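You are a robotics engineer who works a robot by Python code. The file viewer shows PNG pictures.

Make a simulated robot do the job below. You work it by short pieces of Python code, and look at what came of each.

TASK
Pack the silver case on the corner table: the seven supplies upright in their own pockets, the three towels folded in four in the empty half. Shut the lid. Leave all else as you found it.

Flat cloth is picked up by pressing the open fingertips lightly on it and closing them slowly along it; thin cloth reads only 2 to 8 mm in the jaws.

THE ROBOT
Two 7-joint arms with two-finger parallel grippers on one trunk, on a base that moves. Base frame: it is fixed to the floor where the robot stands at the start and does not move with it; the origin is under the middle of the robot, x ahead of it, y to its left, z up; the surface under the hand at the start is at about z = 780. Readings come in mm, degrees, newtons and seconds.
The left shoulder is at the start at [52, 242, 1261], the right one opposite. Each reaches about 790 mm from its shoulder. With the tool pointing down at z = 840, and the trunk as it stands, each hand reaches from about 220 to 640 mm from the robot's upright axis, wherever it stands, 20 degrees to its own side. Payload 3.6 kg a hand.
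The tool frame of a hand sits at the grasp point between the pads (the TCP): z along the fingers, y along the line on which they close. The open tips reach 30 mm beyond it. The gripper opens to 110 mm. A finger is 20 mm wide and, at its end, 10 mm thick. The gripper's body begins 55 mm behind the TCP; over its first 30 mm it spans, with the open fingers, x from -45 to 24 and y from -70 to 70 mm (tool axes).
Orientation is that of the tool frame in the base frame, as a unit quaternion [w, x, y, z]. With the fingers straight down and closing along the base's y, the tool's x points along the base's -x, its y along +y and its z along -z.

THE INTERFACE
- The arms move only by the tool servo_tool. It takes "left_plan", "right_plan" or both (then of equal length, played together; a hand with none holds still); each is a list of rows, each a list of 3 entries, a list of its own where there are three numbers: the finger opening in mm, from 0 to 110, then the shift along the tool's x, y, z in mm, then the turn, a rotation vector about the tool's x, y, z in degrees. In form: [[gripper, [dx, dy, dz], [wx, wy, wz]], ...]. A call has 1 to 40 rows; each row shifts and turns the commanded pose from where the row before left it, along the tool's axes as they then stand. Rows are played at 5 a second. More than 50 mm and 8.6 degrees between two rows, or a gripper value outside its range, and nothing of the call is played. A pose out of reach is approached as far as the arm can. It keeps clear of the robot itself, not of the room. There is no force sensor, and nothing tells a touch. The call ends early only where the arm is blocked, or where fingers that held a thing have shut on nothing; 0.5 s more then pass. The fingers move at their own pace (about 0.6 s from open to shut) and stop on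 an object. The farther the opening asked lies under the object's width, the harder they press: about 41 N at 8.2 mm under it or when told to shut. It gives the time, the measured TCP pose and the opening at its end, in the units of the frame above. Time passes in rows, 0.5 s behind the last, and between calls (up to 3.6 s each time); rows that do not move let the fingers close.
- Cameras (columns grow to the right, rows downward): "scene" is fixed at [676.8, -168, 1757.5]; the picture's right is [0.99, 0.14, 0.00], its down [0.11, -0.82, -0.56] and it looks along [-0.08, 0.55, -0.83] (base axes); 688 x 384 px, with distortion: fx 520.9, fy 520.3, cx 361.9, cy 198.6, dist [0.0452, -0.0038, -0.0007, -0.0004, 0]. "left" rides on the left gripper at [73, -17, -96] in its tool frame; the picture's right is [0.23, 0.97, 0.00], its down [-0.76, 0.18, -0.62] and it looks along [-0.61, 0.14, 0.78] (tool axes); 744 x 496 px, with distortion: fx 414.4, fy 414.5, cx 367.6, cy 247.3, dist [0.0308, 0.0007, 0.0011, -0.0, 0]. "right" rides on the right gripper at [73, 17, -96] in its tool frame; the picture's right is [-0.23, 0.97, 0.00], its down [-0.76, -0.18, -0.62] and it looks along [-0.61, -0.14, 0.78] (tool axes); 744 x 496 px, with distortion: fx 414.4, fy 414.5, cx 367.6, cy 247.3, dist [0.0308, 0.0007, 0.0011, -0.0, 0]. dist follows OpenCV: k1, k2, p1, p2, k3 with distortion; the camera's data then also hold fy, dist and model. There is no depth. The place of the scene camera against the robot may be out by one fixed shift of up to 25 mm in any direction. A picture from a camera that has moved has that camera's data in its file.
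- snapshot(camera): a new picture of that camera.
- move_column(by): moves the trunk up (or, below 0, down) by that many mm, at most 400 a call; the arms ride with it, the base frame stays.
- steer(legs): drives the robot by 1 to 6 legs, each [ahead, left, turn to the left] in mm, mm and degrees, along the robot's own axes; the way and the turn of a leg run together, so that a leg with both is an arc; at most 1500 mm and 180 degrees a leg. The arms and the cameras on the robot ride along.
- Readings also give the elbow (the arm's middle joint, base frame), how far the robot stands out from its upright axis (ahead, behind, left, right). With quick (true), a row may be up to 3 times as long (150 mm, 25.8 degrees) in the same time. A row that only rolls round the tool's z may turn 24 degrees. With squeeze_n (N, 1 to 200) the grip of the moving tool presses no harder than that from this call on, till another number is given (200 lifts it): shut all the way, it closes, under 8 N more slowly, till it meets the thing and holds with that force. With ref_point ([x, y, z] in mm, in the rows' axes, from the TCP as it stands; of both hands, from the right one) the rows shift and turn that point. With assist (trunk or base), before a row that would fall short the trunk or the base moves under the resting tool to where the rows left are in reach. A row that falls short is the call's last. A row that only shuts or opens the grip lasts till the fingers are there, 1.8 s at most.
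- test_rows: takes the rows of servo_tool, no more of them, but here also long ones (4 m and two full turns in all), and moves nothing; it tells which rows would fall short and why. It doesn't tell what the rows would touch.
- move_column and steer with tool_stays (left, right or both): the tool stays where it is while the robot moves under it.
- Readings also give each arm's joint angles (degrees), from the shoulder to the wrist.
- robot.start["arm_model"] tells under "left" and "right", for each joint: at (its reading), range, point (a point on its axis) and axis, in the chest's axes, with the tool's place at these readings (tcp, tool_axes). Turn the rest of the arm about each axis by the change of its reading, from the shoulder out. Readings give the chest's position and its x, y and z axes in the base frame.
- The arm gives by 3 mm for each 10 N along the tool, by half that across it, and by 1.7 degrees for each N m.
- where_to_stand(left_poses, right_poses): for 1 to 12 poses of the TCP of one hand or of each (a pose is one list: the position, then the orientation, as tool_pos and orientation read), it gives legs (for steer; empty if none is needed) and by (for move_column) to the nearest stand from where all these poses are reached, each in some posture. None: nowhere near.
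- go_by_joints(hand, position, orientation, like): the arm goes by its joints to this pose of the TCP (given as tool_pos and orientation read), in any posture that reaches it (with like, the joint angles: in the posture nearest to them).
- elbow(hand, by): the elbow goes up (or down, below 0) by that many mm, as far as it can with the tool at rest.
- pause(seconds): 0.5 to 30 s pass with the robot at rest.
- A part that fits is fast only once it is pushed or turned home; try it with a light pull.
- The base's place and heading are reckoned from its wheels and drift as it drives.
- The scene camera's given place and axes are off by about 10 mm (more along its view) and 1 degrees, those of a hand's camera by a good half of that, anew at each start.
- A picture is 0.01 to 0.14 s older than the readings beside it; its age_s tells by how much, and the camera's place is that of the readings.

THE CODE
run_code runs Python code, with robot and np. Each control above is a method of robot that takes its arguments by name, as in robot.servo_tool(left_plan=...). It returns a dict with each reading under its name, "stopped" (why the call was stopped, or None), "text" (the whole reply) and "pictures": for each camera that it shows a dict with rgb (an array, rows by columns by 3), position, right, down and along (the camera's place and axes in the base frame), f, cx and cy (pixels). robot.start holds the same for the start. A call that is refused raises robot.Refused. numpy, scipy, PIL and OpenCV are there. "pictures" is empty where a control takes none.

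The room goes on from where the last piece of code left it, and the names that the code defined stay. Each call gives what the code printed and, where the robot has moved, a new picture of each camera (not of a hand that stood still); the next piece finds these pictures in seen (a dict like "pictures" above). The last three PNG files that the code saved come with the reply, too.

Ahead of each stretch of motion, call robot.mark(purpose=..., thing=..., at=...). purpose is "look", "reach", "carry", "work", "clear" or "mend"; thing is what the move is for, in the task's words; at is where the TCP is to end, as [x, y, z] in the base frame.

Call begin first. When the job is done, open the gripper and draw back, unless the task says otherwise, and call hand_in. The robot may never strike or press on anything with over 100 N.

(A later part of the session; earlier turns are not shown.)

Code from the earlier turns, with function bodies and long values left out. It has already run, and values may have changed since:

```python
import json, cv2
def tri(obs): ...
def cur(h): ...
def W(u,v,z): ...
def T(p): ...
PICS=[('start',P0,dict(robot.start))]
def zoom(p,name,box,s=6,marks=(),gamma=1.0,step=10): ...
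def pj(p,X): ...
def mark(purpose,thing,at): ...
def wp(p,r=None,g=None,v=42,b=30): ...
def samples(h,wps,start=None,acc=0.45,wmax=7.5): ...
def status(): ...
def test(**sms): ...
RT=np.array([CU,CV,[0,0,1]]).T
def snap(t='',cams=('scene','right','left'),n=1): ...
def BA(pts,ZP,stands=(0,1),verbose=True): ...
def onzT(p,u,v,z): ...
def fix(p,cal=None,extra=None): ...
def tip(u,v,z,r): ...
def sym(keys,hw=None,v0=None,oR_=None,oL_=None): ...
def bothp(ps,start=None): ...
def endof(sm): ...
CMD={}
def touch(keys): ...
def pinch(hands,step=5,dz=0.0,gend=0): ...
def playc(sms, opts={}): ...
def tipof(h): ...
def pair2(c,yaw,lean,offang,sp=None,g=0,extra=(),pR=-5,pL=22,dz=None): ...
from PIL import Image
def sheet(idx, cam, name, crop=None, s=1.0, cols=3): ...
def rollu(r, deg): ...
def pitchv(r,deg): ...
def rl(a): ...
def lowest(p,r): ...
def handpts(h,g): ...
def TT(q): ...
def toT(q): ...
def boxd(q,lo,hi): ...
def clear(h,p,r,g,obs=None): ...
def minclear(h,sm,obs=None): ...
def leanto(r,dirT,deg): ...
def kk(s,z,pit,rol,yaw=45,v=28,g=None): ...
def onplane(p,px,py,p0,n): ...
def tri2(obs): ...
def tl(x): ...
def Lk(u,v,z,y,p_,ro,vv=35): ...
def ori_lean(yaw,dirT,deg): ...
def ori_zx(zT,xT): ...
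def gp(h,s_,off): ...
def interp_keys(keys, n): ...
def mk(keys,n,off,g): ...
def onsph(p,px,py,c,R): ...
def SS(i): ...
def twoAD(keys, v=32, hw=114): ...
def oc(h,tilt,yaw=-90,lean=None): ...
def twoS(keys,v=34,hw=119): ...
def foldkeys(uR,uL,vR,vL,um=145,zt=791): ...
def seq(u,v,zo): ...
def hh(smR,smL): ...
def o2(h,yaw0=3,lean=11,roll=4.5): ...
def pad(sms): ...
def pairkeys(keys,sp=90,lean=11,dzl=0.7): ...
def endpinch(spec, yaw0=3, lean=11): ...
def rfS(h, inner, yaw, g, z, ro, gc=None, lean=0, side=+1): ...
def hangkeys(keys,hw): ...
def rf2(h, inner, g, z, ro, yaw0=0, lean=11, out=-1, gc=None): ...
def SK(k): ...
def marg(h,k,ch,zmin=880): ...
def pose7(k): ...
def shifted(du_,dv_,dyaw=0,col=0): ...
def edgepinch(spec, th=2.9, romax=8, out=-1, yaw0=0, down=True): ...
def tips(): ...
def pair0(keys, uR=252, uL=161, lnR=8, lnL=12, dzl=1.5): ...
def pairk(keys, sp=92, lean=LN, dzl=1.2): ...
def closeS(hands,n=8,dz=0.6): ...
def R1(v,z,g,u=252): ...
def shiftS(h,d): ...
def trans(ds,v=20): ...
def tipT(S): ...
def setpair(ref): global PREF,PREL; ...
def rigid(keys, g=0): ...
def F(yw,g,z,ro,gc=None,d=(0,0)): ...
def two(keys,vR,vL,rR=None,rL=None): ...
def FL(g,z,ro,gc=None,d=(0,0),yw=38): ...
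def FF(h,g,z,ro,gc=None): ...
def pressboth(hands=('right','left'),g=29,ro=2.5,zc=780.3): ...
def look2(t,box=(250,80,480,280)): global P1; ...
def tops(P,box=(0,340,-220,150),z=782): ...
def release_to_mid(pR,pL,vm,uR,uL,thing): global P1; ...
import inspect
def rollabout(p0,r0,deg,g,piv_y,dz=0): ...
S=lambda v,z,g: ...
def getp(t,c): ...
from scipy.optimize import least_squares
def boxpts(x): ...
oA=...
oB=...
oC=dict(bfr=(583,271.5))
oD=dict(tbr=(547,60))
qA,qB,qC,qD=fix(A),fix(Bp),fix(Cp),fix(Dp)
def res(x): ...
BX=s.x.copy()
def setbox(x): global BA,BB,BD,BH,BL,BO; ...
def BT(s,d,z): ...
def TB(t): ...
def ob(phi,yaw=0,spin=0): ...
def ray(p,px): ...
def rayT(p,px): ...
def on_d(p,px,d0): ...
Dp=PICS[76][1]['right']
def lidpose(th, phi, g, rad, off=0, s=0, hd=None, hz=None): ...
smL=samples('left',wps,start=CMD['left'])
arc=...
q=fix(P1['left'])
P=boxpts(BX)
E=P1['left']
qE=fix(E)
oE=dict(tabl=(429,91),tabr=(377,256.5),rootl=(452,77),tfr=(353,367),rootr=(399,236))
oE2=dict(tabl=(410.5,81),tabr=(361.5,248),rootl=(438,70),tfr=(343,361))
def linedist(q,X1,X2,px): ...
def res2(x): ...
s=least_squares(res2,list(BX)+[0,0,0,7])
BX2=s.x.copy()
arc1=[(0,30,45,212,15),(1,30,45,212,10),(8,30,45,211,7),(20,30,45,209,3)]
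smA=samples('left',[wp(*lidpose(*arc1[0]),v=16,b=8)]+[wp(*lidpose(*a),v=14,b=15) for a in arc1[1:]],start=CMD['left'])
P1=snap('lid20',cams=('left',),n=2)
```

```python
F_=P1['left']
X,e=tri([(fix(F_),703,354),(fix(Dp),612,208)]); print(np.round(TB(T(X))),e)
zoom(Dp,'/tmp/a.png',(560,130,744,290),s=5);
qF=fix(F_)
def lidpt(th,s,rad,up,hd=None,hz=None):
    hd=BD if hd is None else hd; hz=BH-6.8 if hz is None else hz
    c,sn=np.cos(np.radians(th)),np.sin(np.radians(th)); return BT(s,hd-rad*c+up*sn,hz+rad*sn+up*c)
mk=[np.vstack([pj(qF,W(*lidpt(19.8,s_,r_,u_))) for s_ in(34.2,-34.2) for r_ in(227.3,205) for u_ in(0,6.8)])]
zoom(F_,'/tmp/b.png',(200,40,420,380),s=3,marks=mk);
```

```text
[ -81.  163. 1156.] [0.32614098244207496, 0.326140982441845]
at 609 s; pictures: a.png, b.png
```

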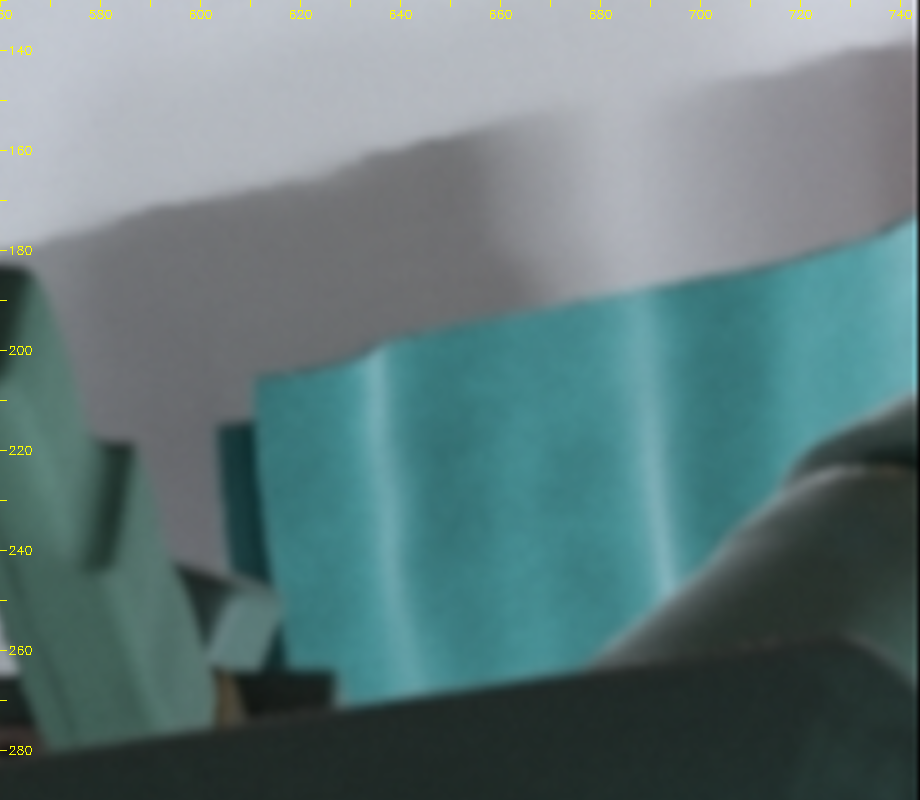

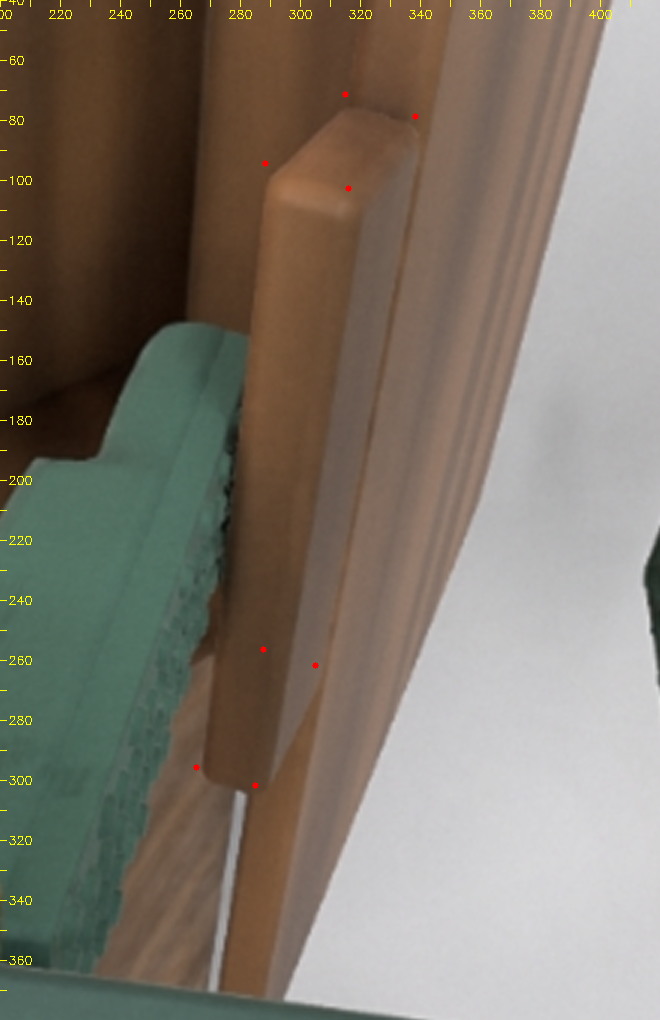

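```python
arc2=[(30,28,45,192,0,-8),(42,24,42,185,0,-50),(55,18,38,184,0,-85),(68,12,34,185,0,-100),(80,7,32,186,0,-100),(91,5,32,187,0,-100)]
smA=samples('left',[wp(*lidpose(*a),v=22,b=25) for a in arc2[:-1]]+[wp(*lidpose(*arc2[-1]),v=12)],start=CMD['left'])
def hpB(h,s_): 
    X=s_[0]+s_[1].apply(handpts(h,s_[2])); Y=np.array([T(x) for x in X])-BO
    return np.stack([Y@BA,Y@BB,Y[:,2]],1)
def boxd(Q,lo,hi): return np.linalg.norm(np.maximum(np.maximum(np.array(lo)-Q,Q-np.array(hi)),0),axis=1).min()
print('teal',[round(boxd(hpB('left',s_),(-85,155,1140),(400,270,1500))) for s_ in smA]); print('wall',[round(265-hpB('left',s_)[:,1].max()) for s_ in smA][-4:])
r=test(left=smA); print(r['text'][:200])
if 'every row' in r['text']:
    playc({'left':smA}); status(); P1=snap('lid91',cams=('left',),n=2)
```

```text
teal [165, 144, 126, 112, 97, 82, 66, 49, 33, 22, 9, 6, 4, 4]
wall [85, 73, 62, 53]
14 rows; test: every row is in reach
every row is in reach
left 14 rows; err [ 0.4 -0.1 -1.2] 0.23 open 33.5
right [388.7   3.6 968. ] yaw/pitch/roll [ 90.1   5.2 -22.1] open 26.1 q [ 110.   -0.  -90.   55. -129.   92.  120.] elb [ 138. -240. 1123.]
left [ 335.3  673.3 1099.1] yaw/pitch/roll [-46.3  -1.1  84.8] open 33.5 q [ 63.  62. -19.  74.  20. -54. -27.] elb [ -61.  477. 1010.]
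chest [-198.2  -40.2 1095.9] t 612.8
at 613 s; pictures: scene, left
```

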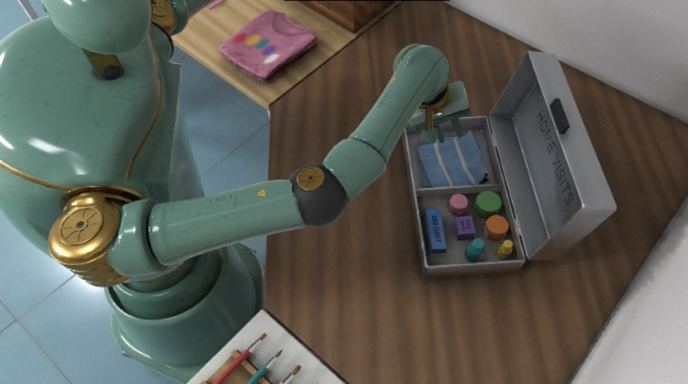

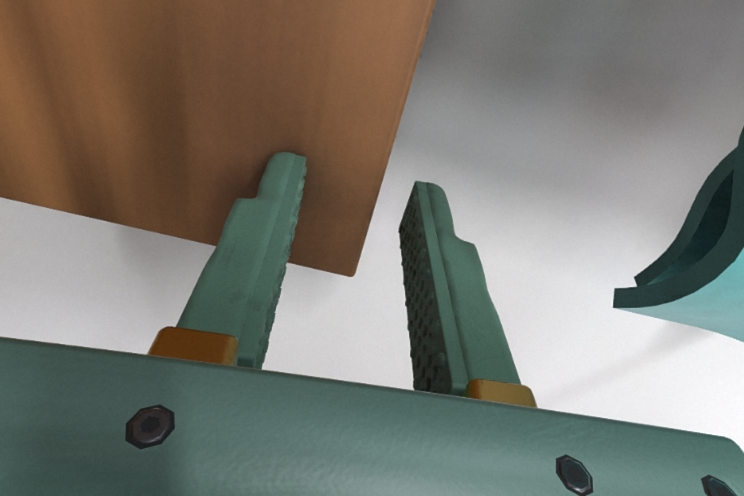

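```python
G_=P1['left']; qG=fix(G_)
def on_s(p,px,s0):
    c,d=rayT(p,px); t=(s0-TB(c)[0])/(d@BA); return TB(c+t*d)
X=on_s(G_,(354,276),-137); print(np.round(X,1), np.degrees(np.arctan2(X[2]-895,BD-X[1])), np.hypot(X[2]-895,BD-X[1]))
for th in(88,91,94,100): print(th,np.round(np.ravel(pj(qG,W(*lidpt(th,-137,205,0))))),np.round(np.ravel(pj(qG,W(*lidpt(th,-60,205,0))))),np.round(np.ravel(pj(qG,W(*lidpt(th,-137,60,0))))))
X,e=tri([(fix(F_),703,354),(fix(Dp),612,208),(qG,613,306)]); print(np.round(TB(T(X))),e)
print(np.round(TB(tipT(cur('left'))),1))
```

```text
[-137.   212.5 1103.6] 92.04691504963272 208.7444948653424
88 [339. 300.] [397.  85.] [-81. 193.]
91 [343. 280.] [399.  74.] [-72. 189.]
94 [346. 262.] [398.  63.] [-63. 184.]
100 [347. 231.] [393.  45.] [-49. 175.]
[ -82.  162. 1156.] [1.512145985478957, 0.3464292844463586, 1.3960618507396194]
[-100.4  209.9 1096.4]
at 613 s; pictures: none, as the robot has not moved
```

```python
mark('clear','towel box lid',tip(*BT(-90,170,1085),ob(8)))
smA=samples('left',[wp(tip(*BT(-92,172,1086),ob(8)),ob(8),32,v=16)],start=CMD['left'])
playc({'left':smA}); P1=snap('lid_free',cams=('left',),n=1)
```

```text
left 4 rows; err [ 0.8 -0.7 -0.5] 0.2 open 33.5
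at 614 s; pictures: scene, left
```

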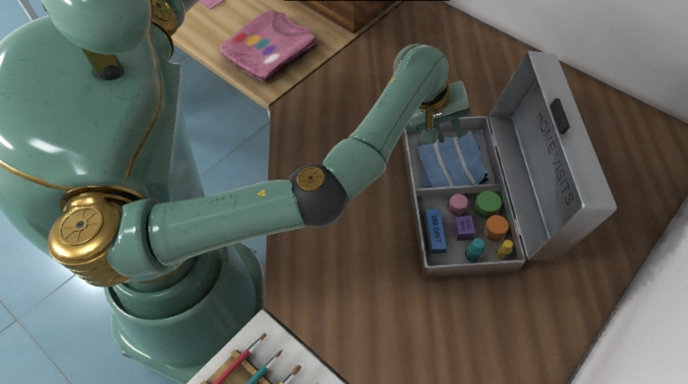

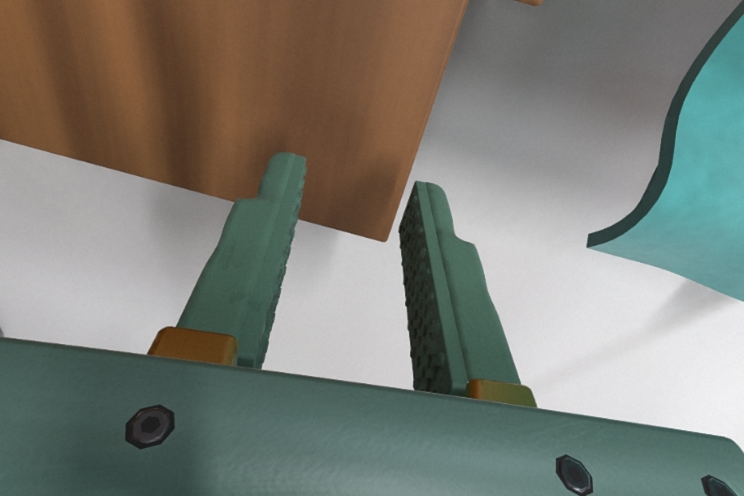

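```python
X=on_s(P1['left'],(386,241),-137); print(np.round(X,1), np.degrees(np.arctan2(X[2]-895,BD-X[1])))
rr=ob(64,8)
wps=[wp(tip(*BT(-65,125,1060),ob(22,2)),ob(22,2),30,v=35,b=30),wp(tip(*BT(35,75,975),rr),rr,29,v=35)]
smA=samples('left',wps,start=CMD['left'])
tl=[round(boxd(hpB('left',s_),(-85,150,1150),(400,270,1500))) for s_ in smA]; ld=[round(boxd(hpB('left',s_),(-137,203,780),(137,270,1125))) for s_ in smA]
print('teal',tl,'lid',ld)
r=test(left=smA); print(r['text'][:200])
if 'every row' in r['text'] and min(tl)>20 and min(ld)>15:
    mark('reach','third towel',smA[-1][0]); playc({'left':smA}); status(); P1=snap('in_box',cams=('left',),n=3)
```

```text
[-137.   213.2 1103. ] 92.24809712295149
teal [28, 40, 59, 71, 66, 64, 65, 69, 69, 70] lid [32, 47, 64, 73, 78, 84, 91, 98, 98, 96]
10 rows; test: every row is in reach
every row is in reach
left 10 rows; err [ 0.2  0.3 -0.2] 0.19 open 30.4
right [388.8   3.6 968. ] yaw/pitch/roll [ 90.1   5.2 -22.1] open 26.1 q [ 110.   -0.  -90.   55. -129.   92.  120.] elb [ 138. -240. 1123.]
left [ 157.8  685.2 1001.8] yaw/pitch/roll [-37.1  -0.   25.8] open 30.4 q [  54.   80.  -12.   73.   96. -113.  -22.] elb [-136.  510. 1063.]
chest [-198.2  -40.1 1095.8] t 616.3
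at 616 s; pictures: scene, left
```

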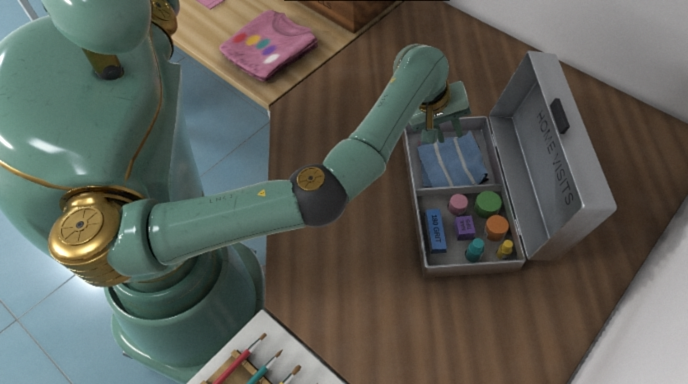

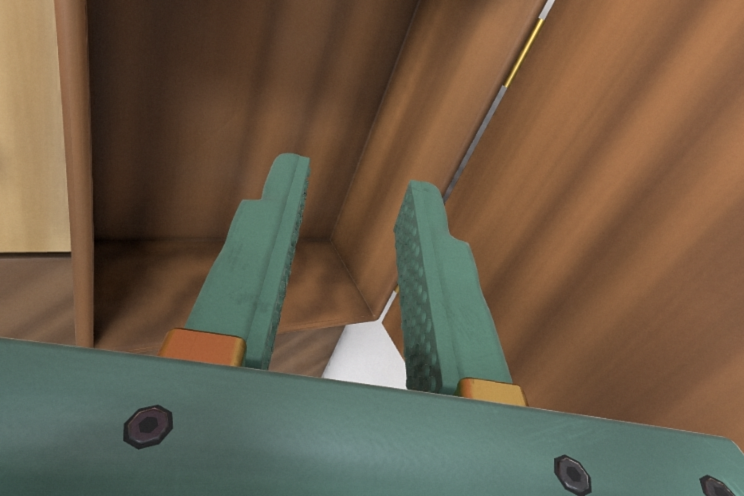

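```python
H_=P1['left']
for px in((92,0),(250,0),(417,0),(95,238),(330,238)): print(px,np.round(TB(onzT(H_,*px,790))))
def sheet(items,name,cols=4,sc=0.5):
    ims=[]
    for i,c in items:
        im=cv2.resize(PICS[i][1][c]['rgb'],(int(744*sc),int(496*sc)),interpolation=cv2.INTER_AREA).copy(); cv2.putText(im,f'{i} {PICS[i][0]} {c}',(4,im.shape[0]-6),0,0.45,(255,255,0),1); ims.append(im)
    while len(ims)%cols: ims.append(np.zeros_like(ims[0]))
    Image.fromarray(np.vstack([np.hstack(ims[k:k+cols]) for k in range(0,len(ims),cols)])).save(name)
it=[(i,c) for i in(0,1,2,3) for c in('left','right') if c in PICS[i][1]]
sheet(it,'/tmp/a.png',cols=3,sc=0.7)
it=[(i,'right') for i in(4,7,10,11,12,13,15,16,17,21,22,27,32,37,43,44,45,46) if 'right' in PICS[i][1]]
sheet(it,'/tmp/b.png',cols=4,sc=0.52)
```

```text
(92, 0) [ 28.   4. 790.]
(250, 0) [ 53.  82. 790.]
(417, 0) [ 87. 193. 790.]
(95, 238) [-130.    5.  790.]
(330, 238) [-126.  196.  790.]
at 616 s; pictures: a.png, b.png
```

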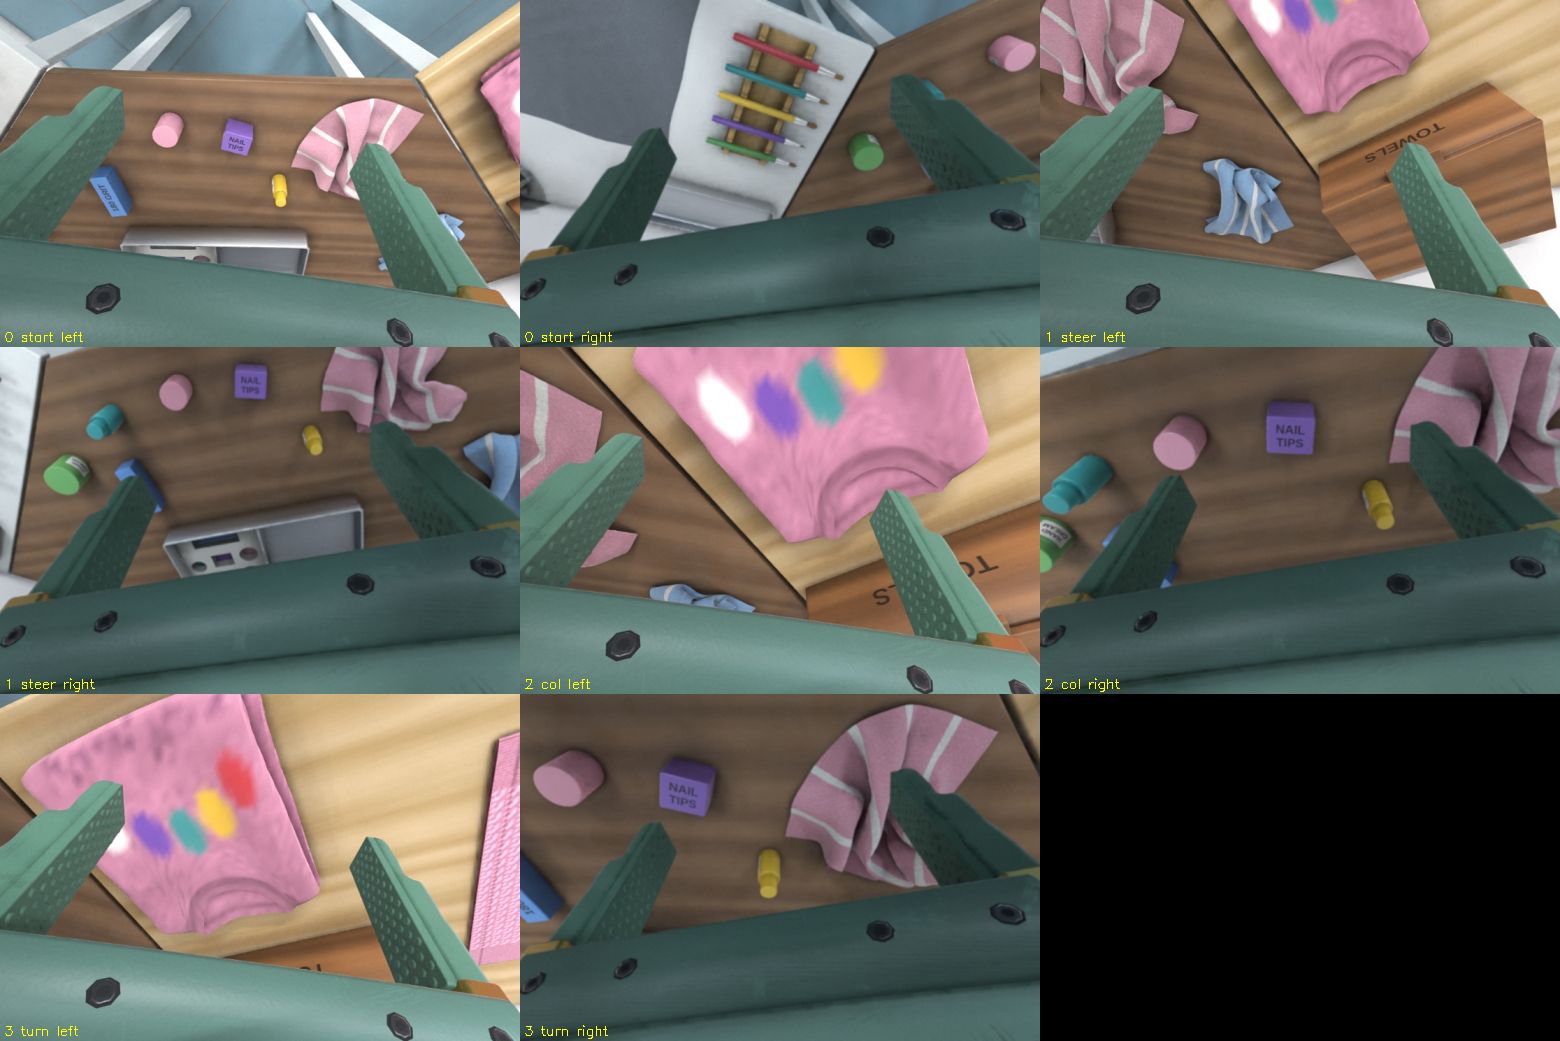

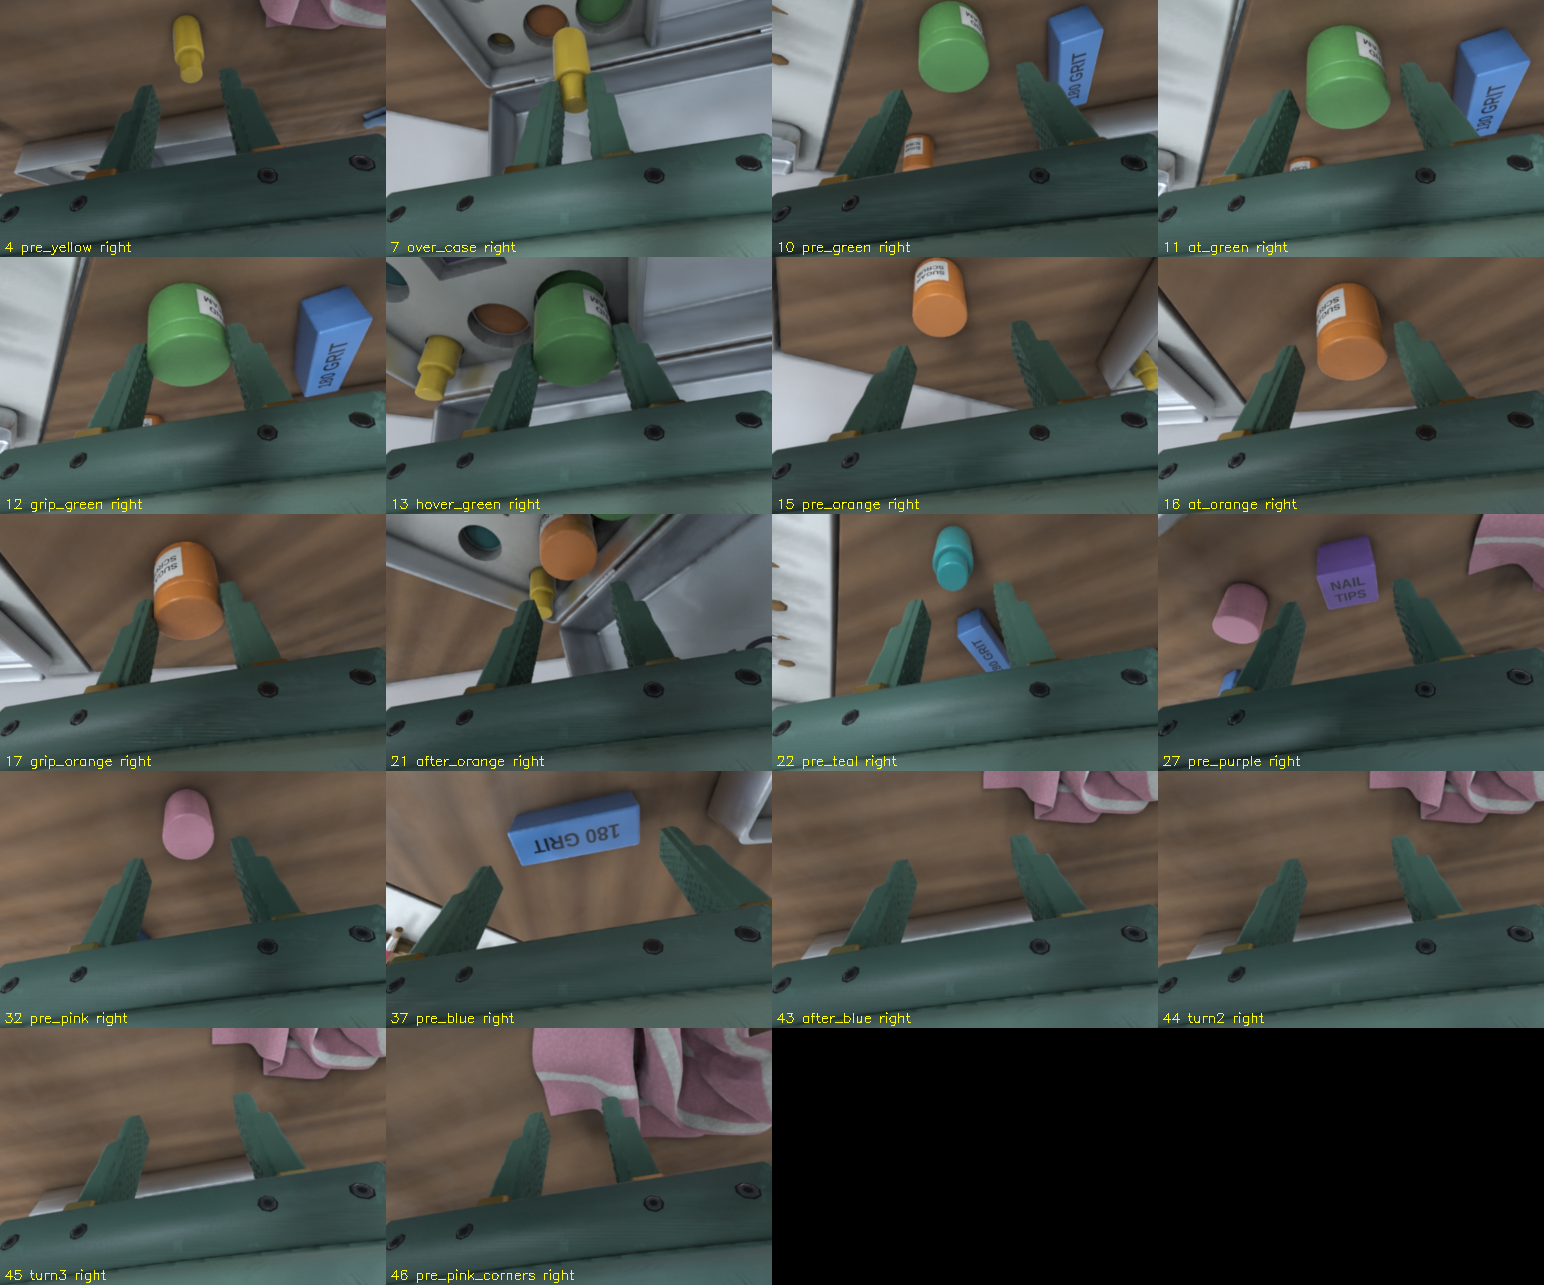

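```python
a=zoom(PICS[93][1]['right'],None,(0,120,240,380),s=3.2,gamma=0.9); b=zoom(PICS[94][1]['right'],None,(0,120,240,380),s=3.2,gamma=0.9)
Image.fromarray(np.hstack([a,b])).save('/tmp/a.png')
zoom(PICS[0][1]['right'],'/tmp/b.png',(0,0,520,400),s=2.6,gamma=0.8)
a=zoom(PICS[93][1]['right'],None,(30,195,120,285),s=8); b=zoom(PICS[95][1]['right'],None,(30,195,120,285),s=8)
Image.fromarray(np.hstack([a,b])).save('/tmp/c.png')
```

```text
at 616 s; pictures: a.png, b.png, c.png
```

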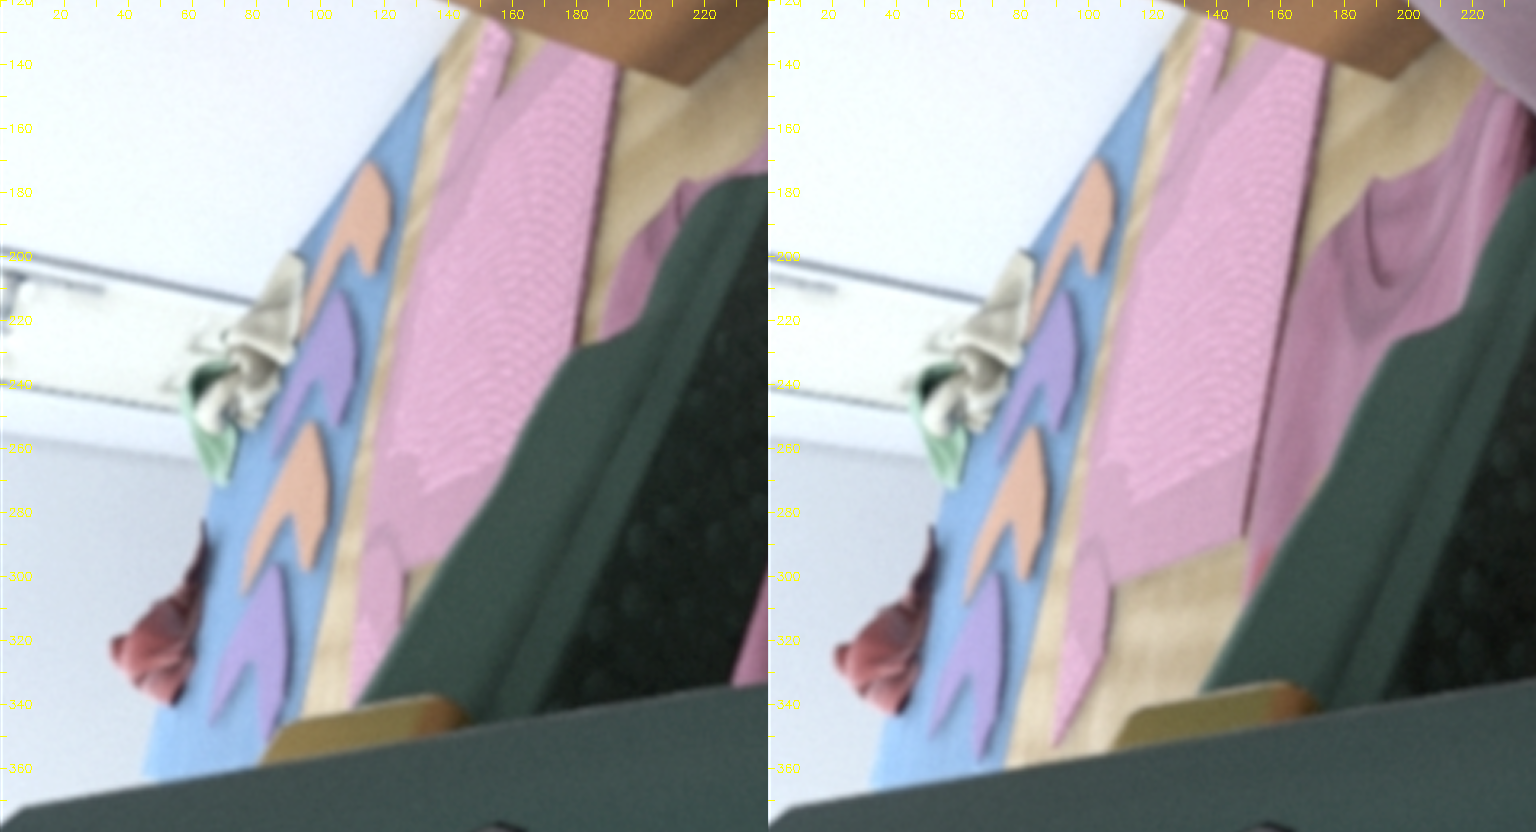

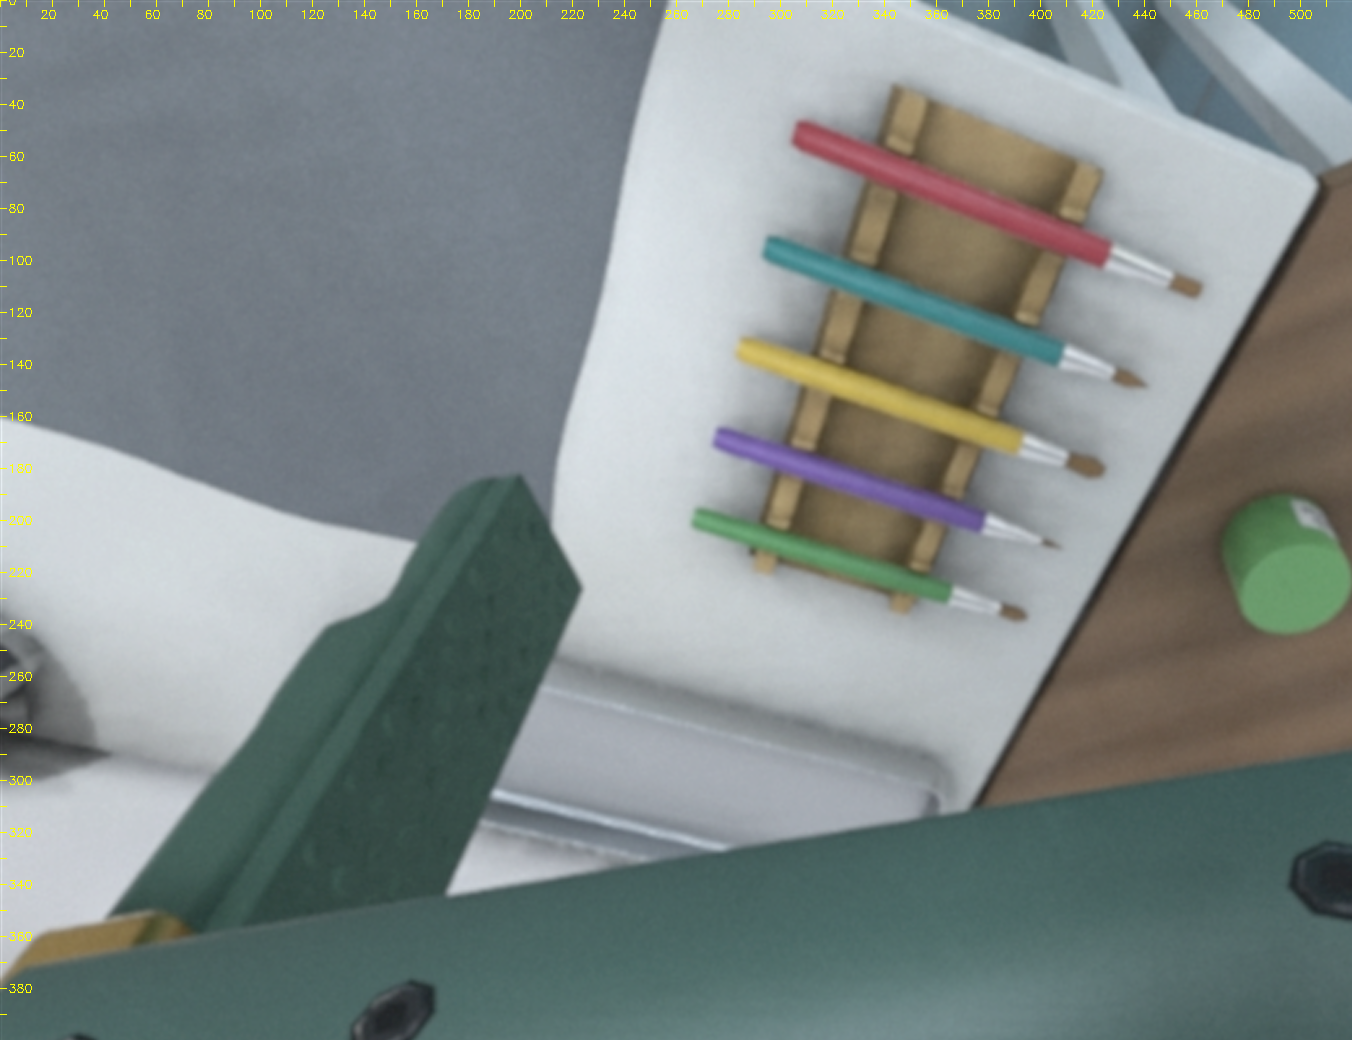

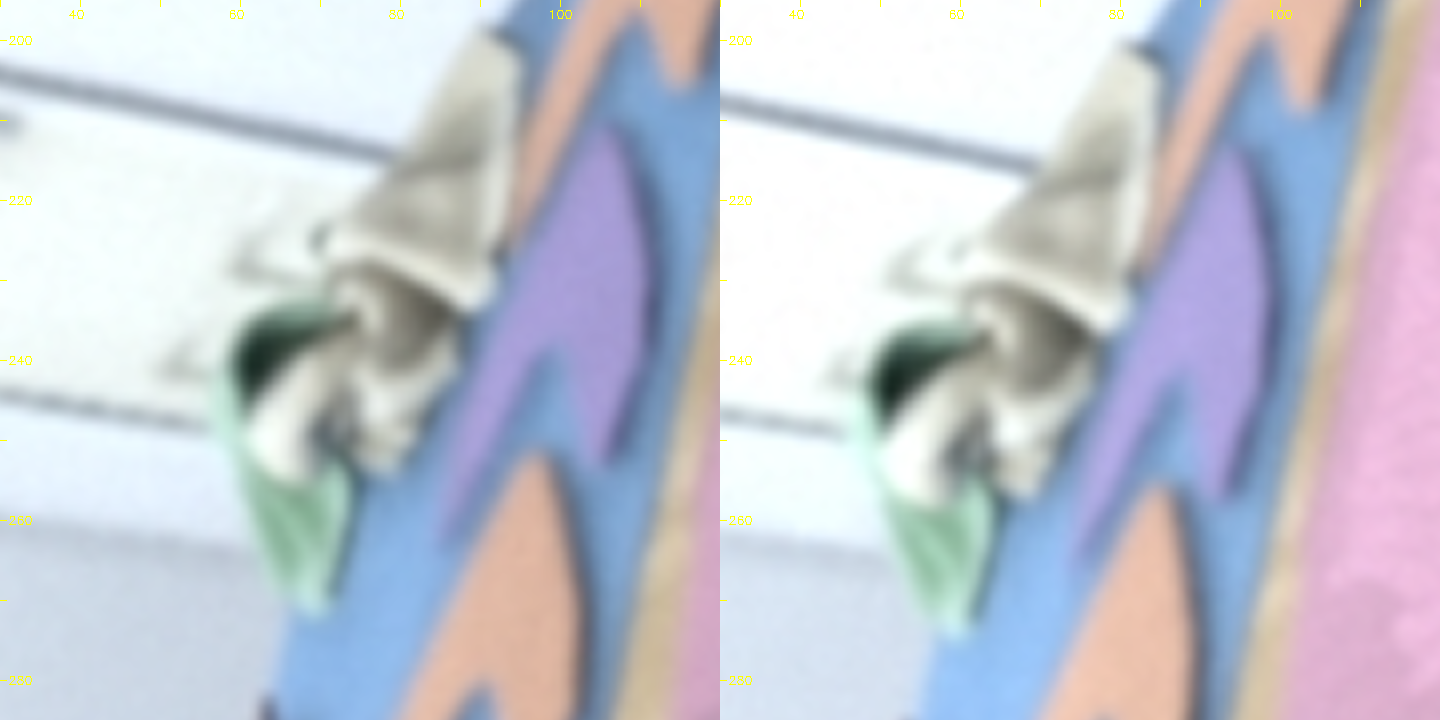

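```python
rr=ob(60,30)
smA=samples('left',[wp(tip(*BT(95,75,975),rr),rr,29,v=30)],start=CMD['left'])
tl=[round(boxd(hpB('left',s_),(-85,150,1150),(400,270,1500))) for s_ in smA]; ld=[round(boxd(hpB('left',s_),(-137,203,780),(137,270,1125))) for s_ in smA]
print('teal',tl,'lid',ld)
r=test(left=smA); print(r['text'][:200])
if 'every row' in r['text'] and min(tl)>20 and min(ld)>15:
    mark('look','third towel',smA[-1][0]); playc({'left':smA}); status(); P1=snap('in_box2',cams=('left',),n=3)
```

```text
teal [69, 68, 66, 65, 64, 63] lid [96, 94, 92, 91, 90, 90]
6 rows; test: every row is in reach
every row is in reach
left 6 rows; err [ 0.5  0.1 -0.2] 0.27 open 30.4
right [388.6   3.7 968.1] yaw/pitch/roll [ 90.1   5.2 -22.1] open 26.1 q [ 110.   -0.  -90.   55. -129.   92.  120.] elb [ 138. -240. 1123.]
left [ 119.8  723.6 1000.8] yaw/pitch/roll [-15.4  -0.3  30. ] open 30.4 q [  49.   84.  -13.   72.   90. -111.   -3.] elb [-153.  513. 1077.]
chest [-198.3  -40.2 1095.9] t 618.0
at 618 s; pictures: scene, left
```

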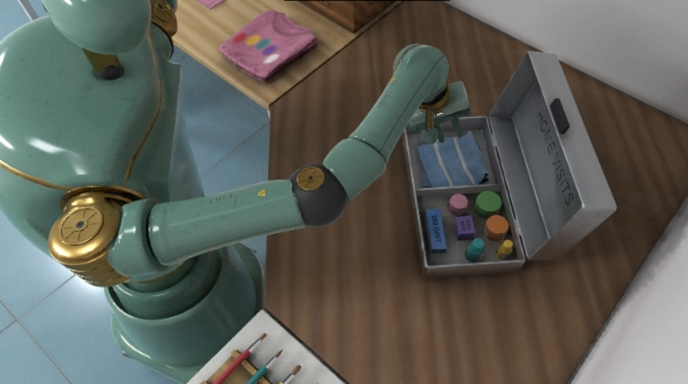

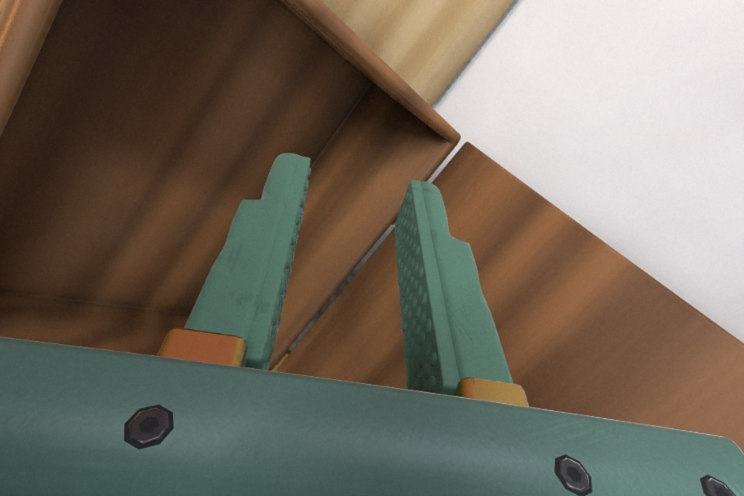

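```python
H2=P1['left']
for px in((60,0),(170,0),(285,0),(0,135)): print(px,np.round(TB(onzT(H2,*px,790))))
print('scene cam T',np.round(T(np.array(fix(PICS[-2][1].get('scene',PICS[0][1]['scene']))['position']))))
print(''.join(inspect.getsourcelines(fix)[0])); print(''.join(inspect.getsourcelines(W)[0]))
us=np.arange(1300,-900,-4.); vs=np.arange(1500,-1500,-4.); UU,VV=np.meshgrid(us,vs,indexing='ij'); PT=np.stack([UU.ravel(),VV.ravel(),np.full(UU.size,783.)],1)
W0=W(0,0,0); PW=PT@RT.T+W0
def hitbox(o,P,lo,hi):
    d=P-o; 
    with np.errstate(divide='ignore',invalid='ignore'):
        t1=(np.array(lo)-o)/d; t2=(np.array(hi)-o)/d
    tn=np.minimum(t1,t2).max(1); tf=np.maximum(t1,t2).min(1); return (tn<tf)&(tf>0)&(tn<0.995)
def view(p,c):
    q=fix(p); X=PW-np.array(q['position']); cc=np.stack([X@q['right'],X@q['down'],X@q['along']],1); ok=cc[:,2]>20
    a=cc[:,0]/np.maximum(cc[:,2],1); b=cc[:,1]/np.maximum(cc[:,2],1); r2=a*a+b*b; rad=1+q['dist'][0]*r2; x=q['f']*a*rad+q['cx']; y=q['f']*b*rad+q['cy']
    Hh,Ww=p['rgb'].shape[:2]; ok&=(x>0)&(x<Ww-1)&(y>0)&(y<Hh-1)
    if c!='scene':
        ok&=y<((335+x*0.135) if c=='left' else (372-x*0.16))
        g=p.get('open',110); ok&=~((y>130)&(np.abs(np.abs(x-355)-(g*1.55+20+(y-150)*(0.12+g*0.004)))<45+(y-150)*0.15))
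    o=T(np.array(q['position']))
    ok&=~hitbox(o,PT,(328,-226,781),(527,145,829))&~hitbox(o,PT,(527,-226,829),(600,145,950))&~hitbox(o,PT,(555,-226,950),(630,145,1050))
    col=p['rgb'][np.clip(y,0,Hh-1).astype(int),np.clip(x,0,Ww-1).astype(int)]
    sc=np.where(ok,(o[2]-783)/np.linalg.norm(PT-o,axis=1)**2,0)
    return col,sc
best=np.zeros(len(PT)); img=np.zeros((len(PT),3),'u1'); src_=np.full(len(PT),-1)
col,sc=view(PICS[0][1]['scene'],'scene'); scn=sc>0; img[scn]=col[scn]
seenpose=set()
for i,(t,PP,s_) in enumerate(PICS):
    for c in('left','right'):
        if c not in PP: continue
        key=(c,)+tuple(np.round(np.array(PP[c]['position'])/25))+tuple(np.round(np.array(PP[c]['along'])*8))
        if key in seenpose: continue
        seenpose.add(key); col,sc=view(PP[c],c); m=(sc>best)&~scn; img[m]=col[m]; best[m]=sc[m]; src_[m]=i*2+(c=='right')
M=cv2.resize(img.reshape(len(us),len(vs),3),None,fx=2,fy=2,interpolation=cv2.INTER_NEAREST).copy()
for u in range(-800,1300,200): cv2.putText(M,str(u),(2,int((1300-u)/2)),0,0.45,(255,255,0),1)
for v in range(-1400,1500,200): cv2.putText(M,str(v),(int((1500-v)/2),14),0,0.45,(255,255,0),1)
Image.fromarray(M).save('/tmp/a.png')
```

```text
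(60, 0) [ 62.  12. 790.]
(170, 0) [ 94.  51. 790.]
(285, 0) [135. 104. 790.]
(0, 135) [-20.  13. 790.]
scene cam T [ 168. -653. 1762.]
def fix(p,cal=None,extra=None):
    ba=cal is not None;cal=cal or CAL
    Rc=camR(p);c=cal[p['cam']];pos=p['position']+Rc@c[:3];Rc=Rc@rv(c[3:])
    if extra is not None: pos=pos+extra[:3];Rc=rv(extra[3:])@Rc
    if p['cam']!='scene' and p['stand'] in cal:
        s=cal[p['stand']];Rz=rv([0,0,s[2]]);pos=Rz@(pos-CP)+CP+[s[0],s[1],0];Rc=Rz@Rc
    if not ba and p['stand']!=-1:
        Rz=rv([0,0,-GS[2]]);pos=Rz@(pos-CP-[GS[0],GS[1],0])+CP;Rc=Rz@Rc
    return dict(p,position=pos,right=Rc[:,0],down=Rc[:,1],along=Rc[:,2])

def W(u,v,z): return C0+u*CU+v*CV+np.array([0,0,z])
at 618 s; pictures: a.png
```

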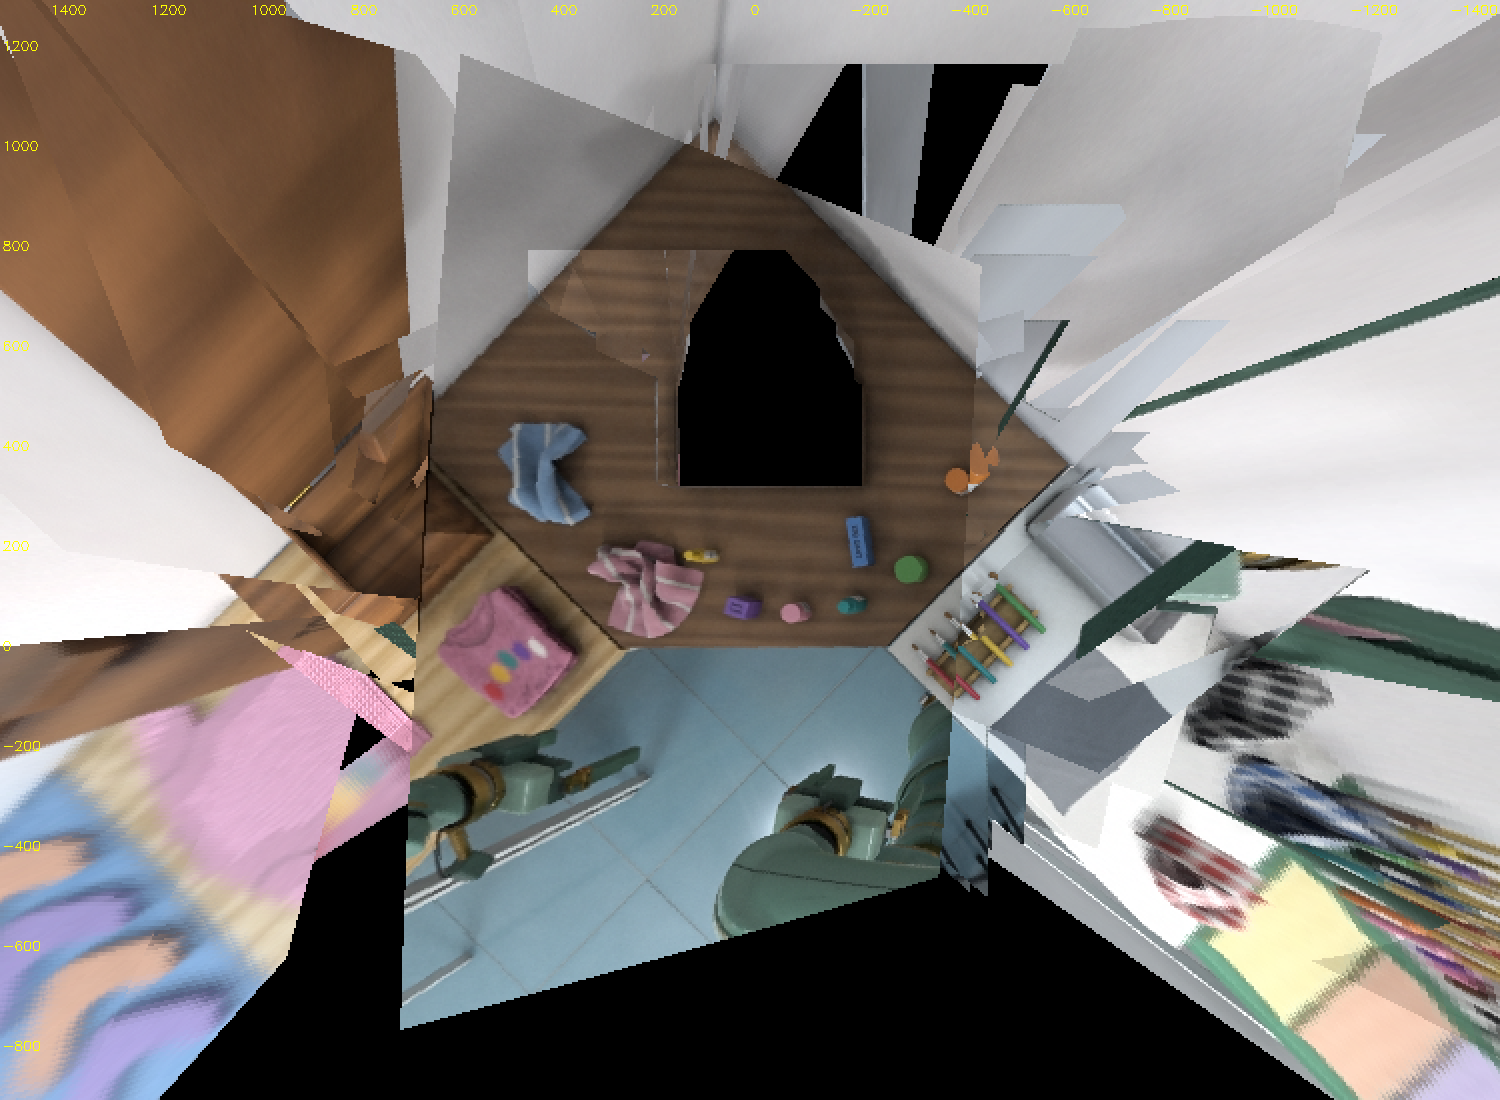

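```python
S2_=src_.reshape(len(us),len(vs))
def srcs(u0,u1,v0,v1):
    m=S2_[(us[:,None]>=u0)&(us[:,None]<=u1)&(vs[None]>=v0)&(vs[None]<=v1)]; k,n=np.unique(m[m>=0],return_counts=True); o=np.argsort(-n); return [(int(a//2),'right' if a%2 else 'left') for a in k[o]]
it=srcs(-900,200,-1500,-450); print(it); sheet(it[:9],'/tmp/a.png',cols=3,sc=0.7)
it2=srcs(540,900,-250,350); print(it2); sheet(it2[:9],'/tmp/b.png',cols=3,sc=0.7)
Sx=snap('scene_now',cams=('scene',),n=6)['scene']
zoom(Sx,'/tmp/c.png',(420,0,688,330),s=3.5,gamma=0.6);
```

```text
[(76, 'left'), (96, 'left'), (0, 'right'), (184, 'left'), (83, 'left'), (102, 'left'), (149, 'right'), (107, 'right'), (10, 'right'), (22, 'right'), (164, 'right'), (49, 'right'), (102, 'right'), (11, 'right')]
[(85, 'left'), (74, 'left'), (79, 'left'), (180, 'left'), (117, 'left'), (179, 'left'), (15, 'right'), (181, 'left'), (79, 'right'), (215, 'left'), (132, 'right')]
at 618 s; pictures: a.png, b.png, c.png
```

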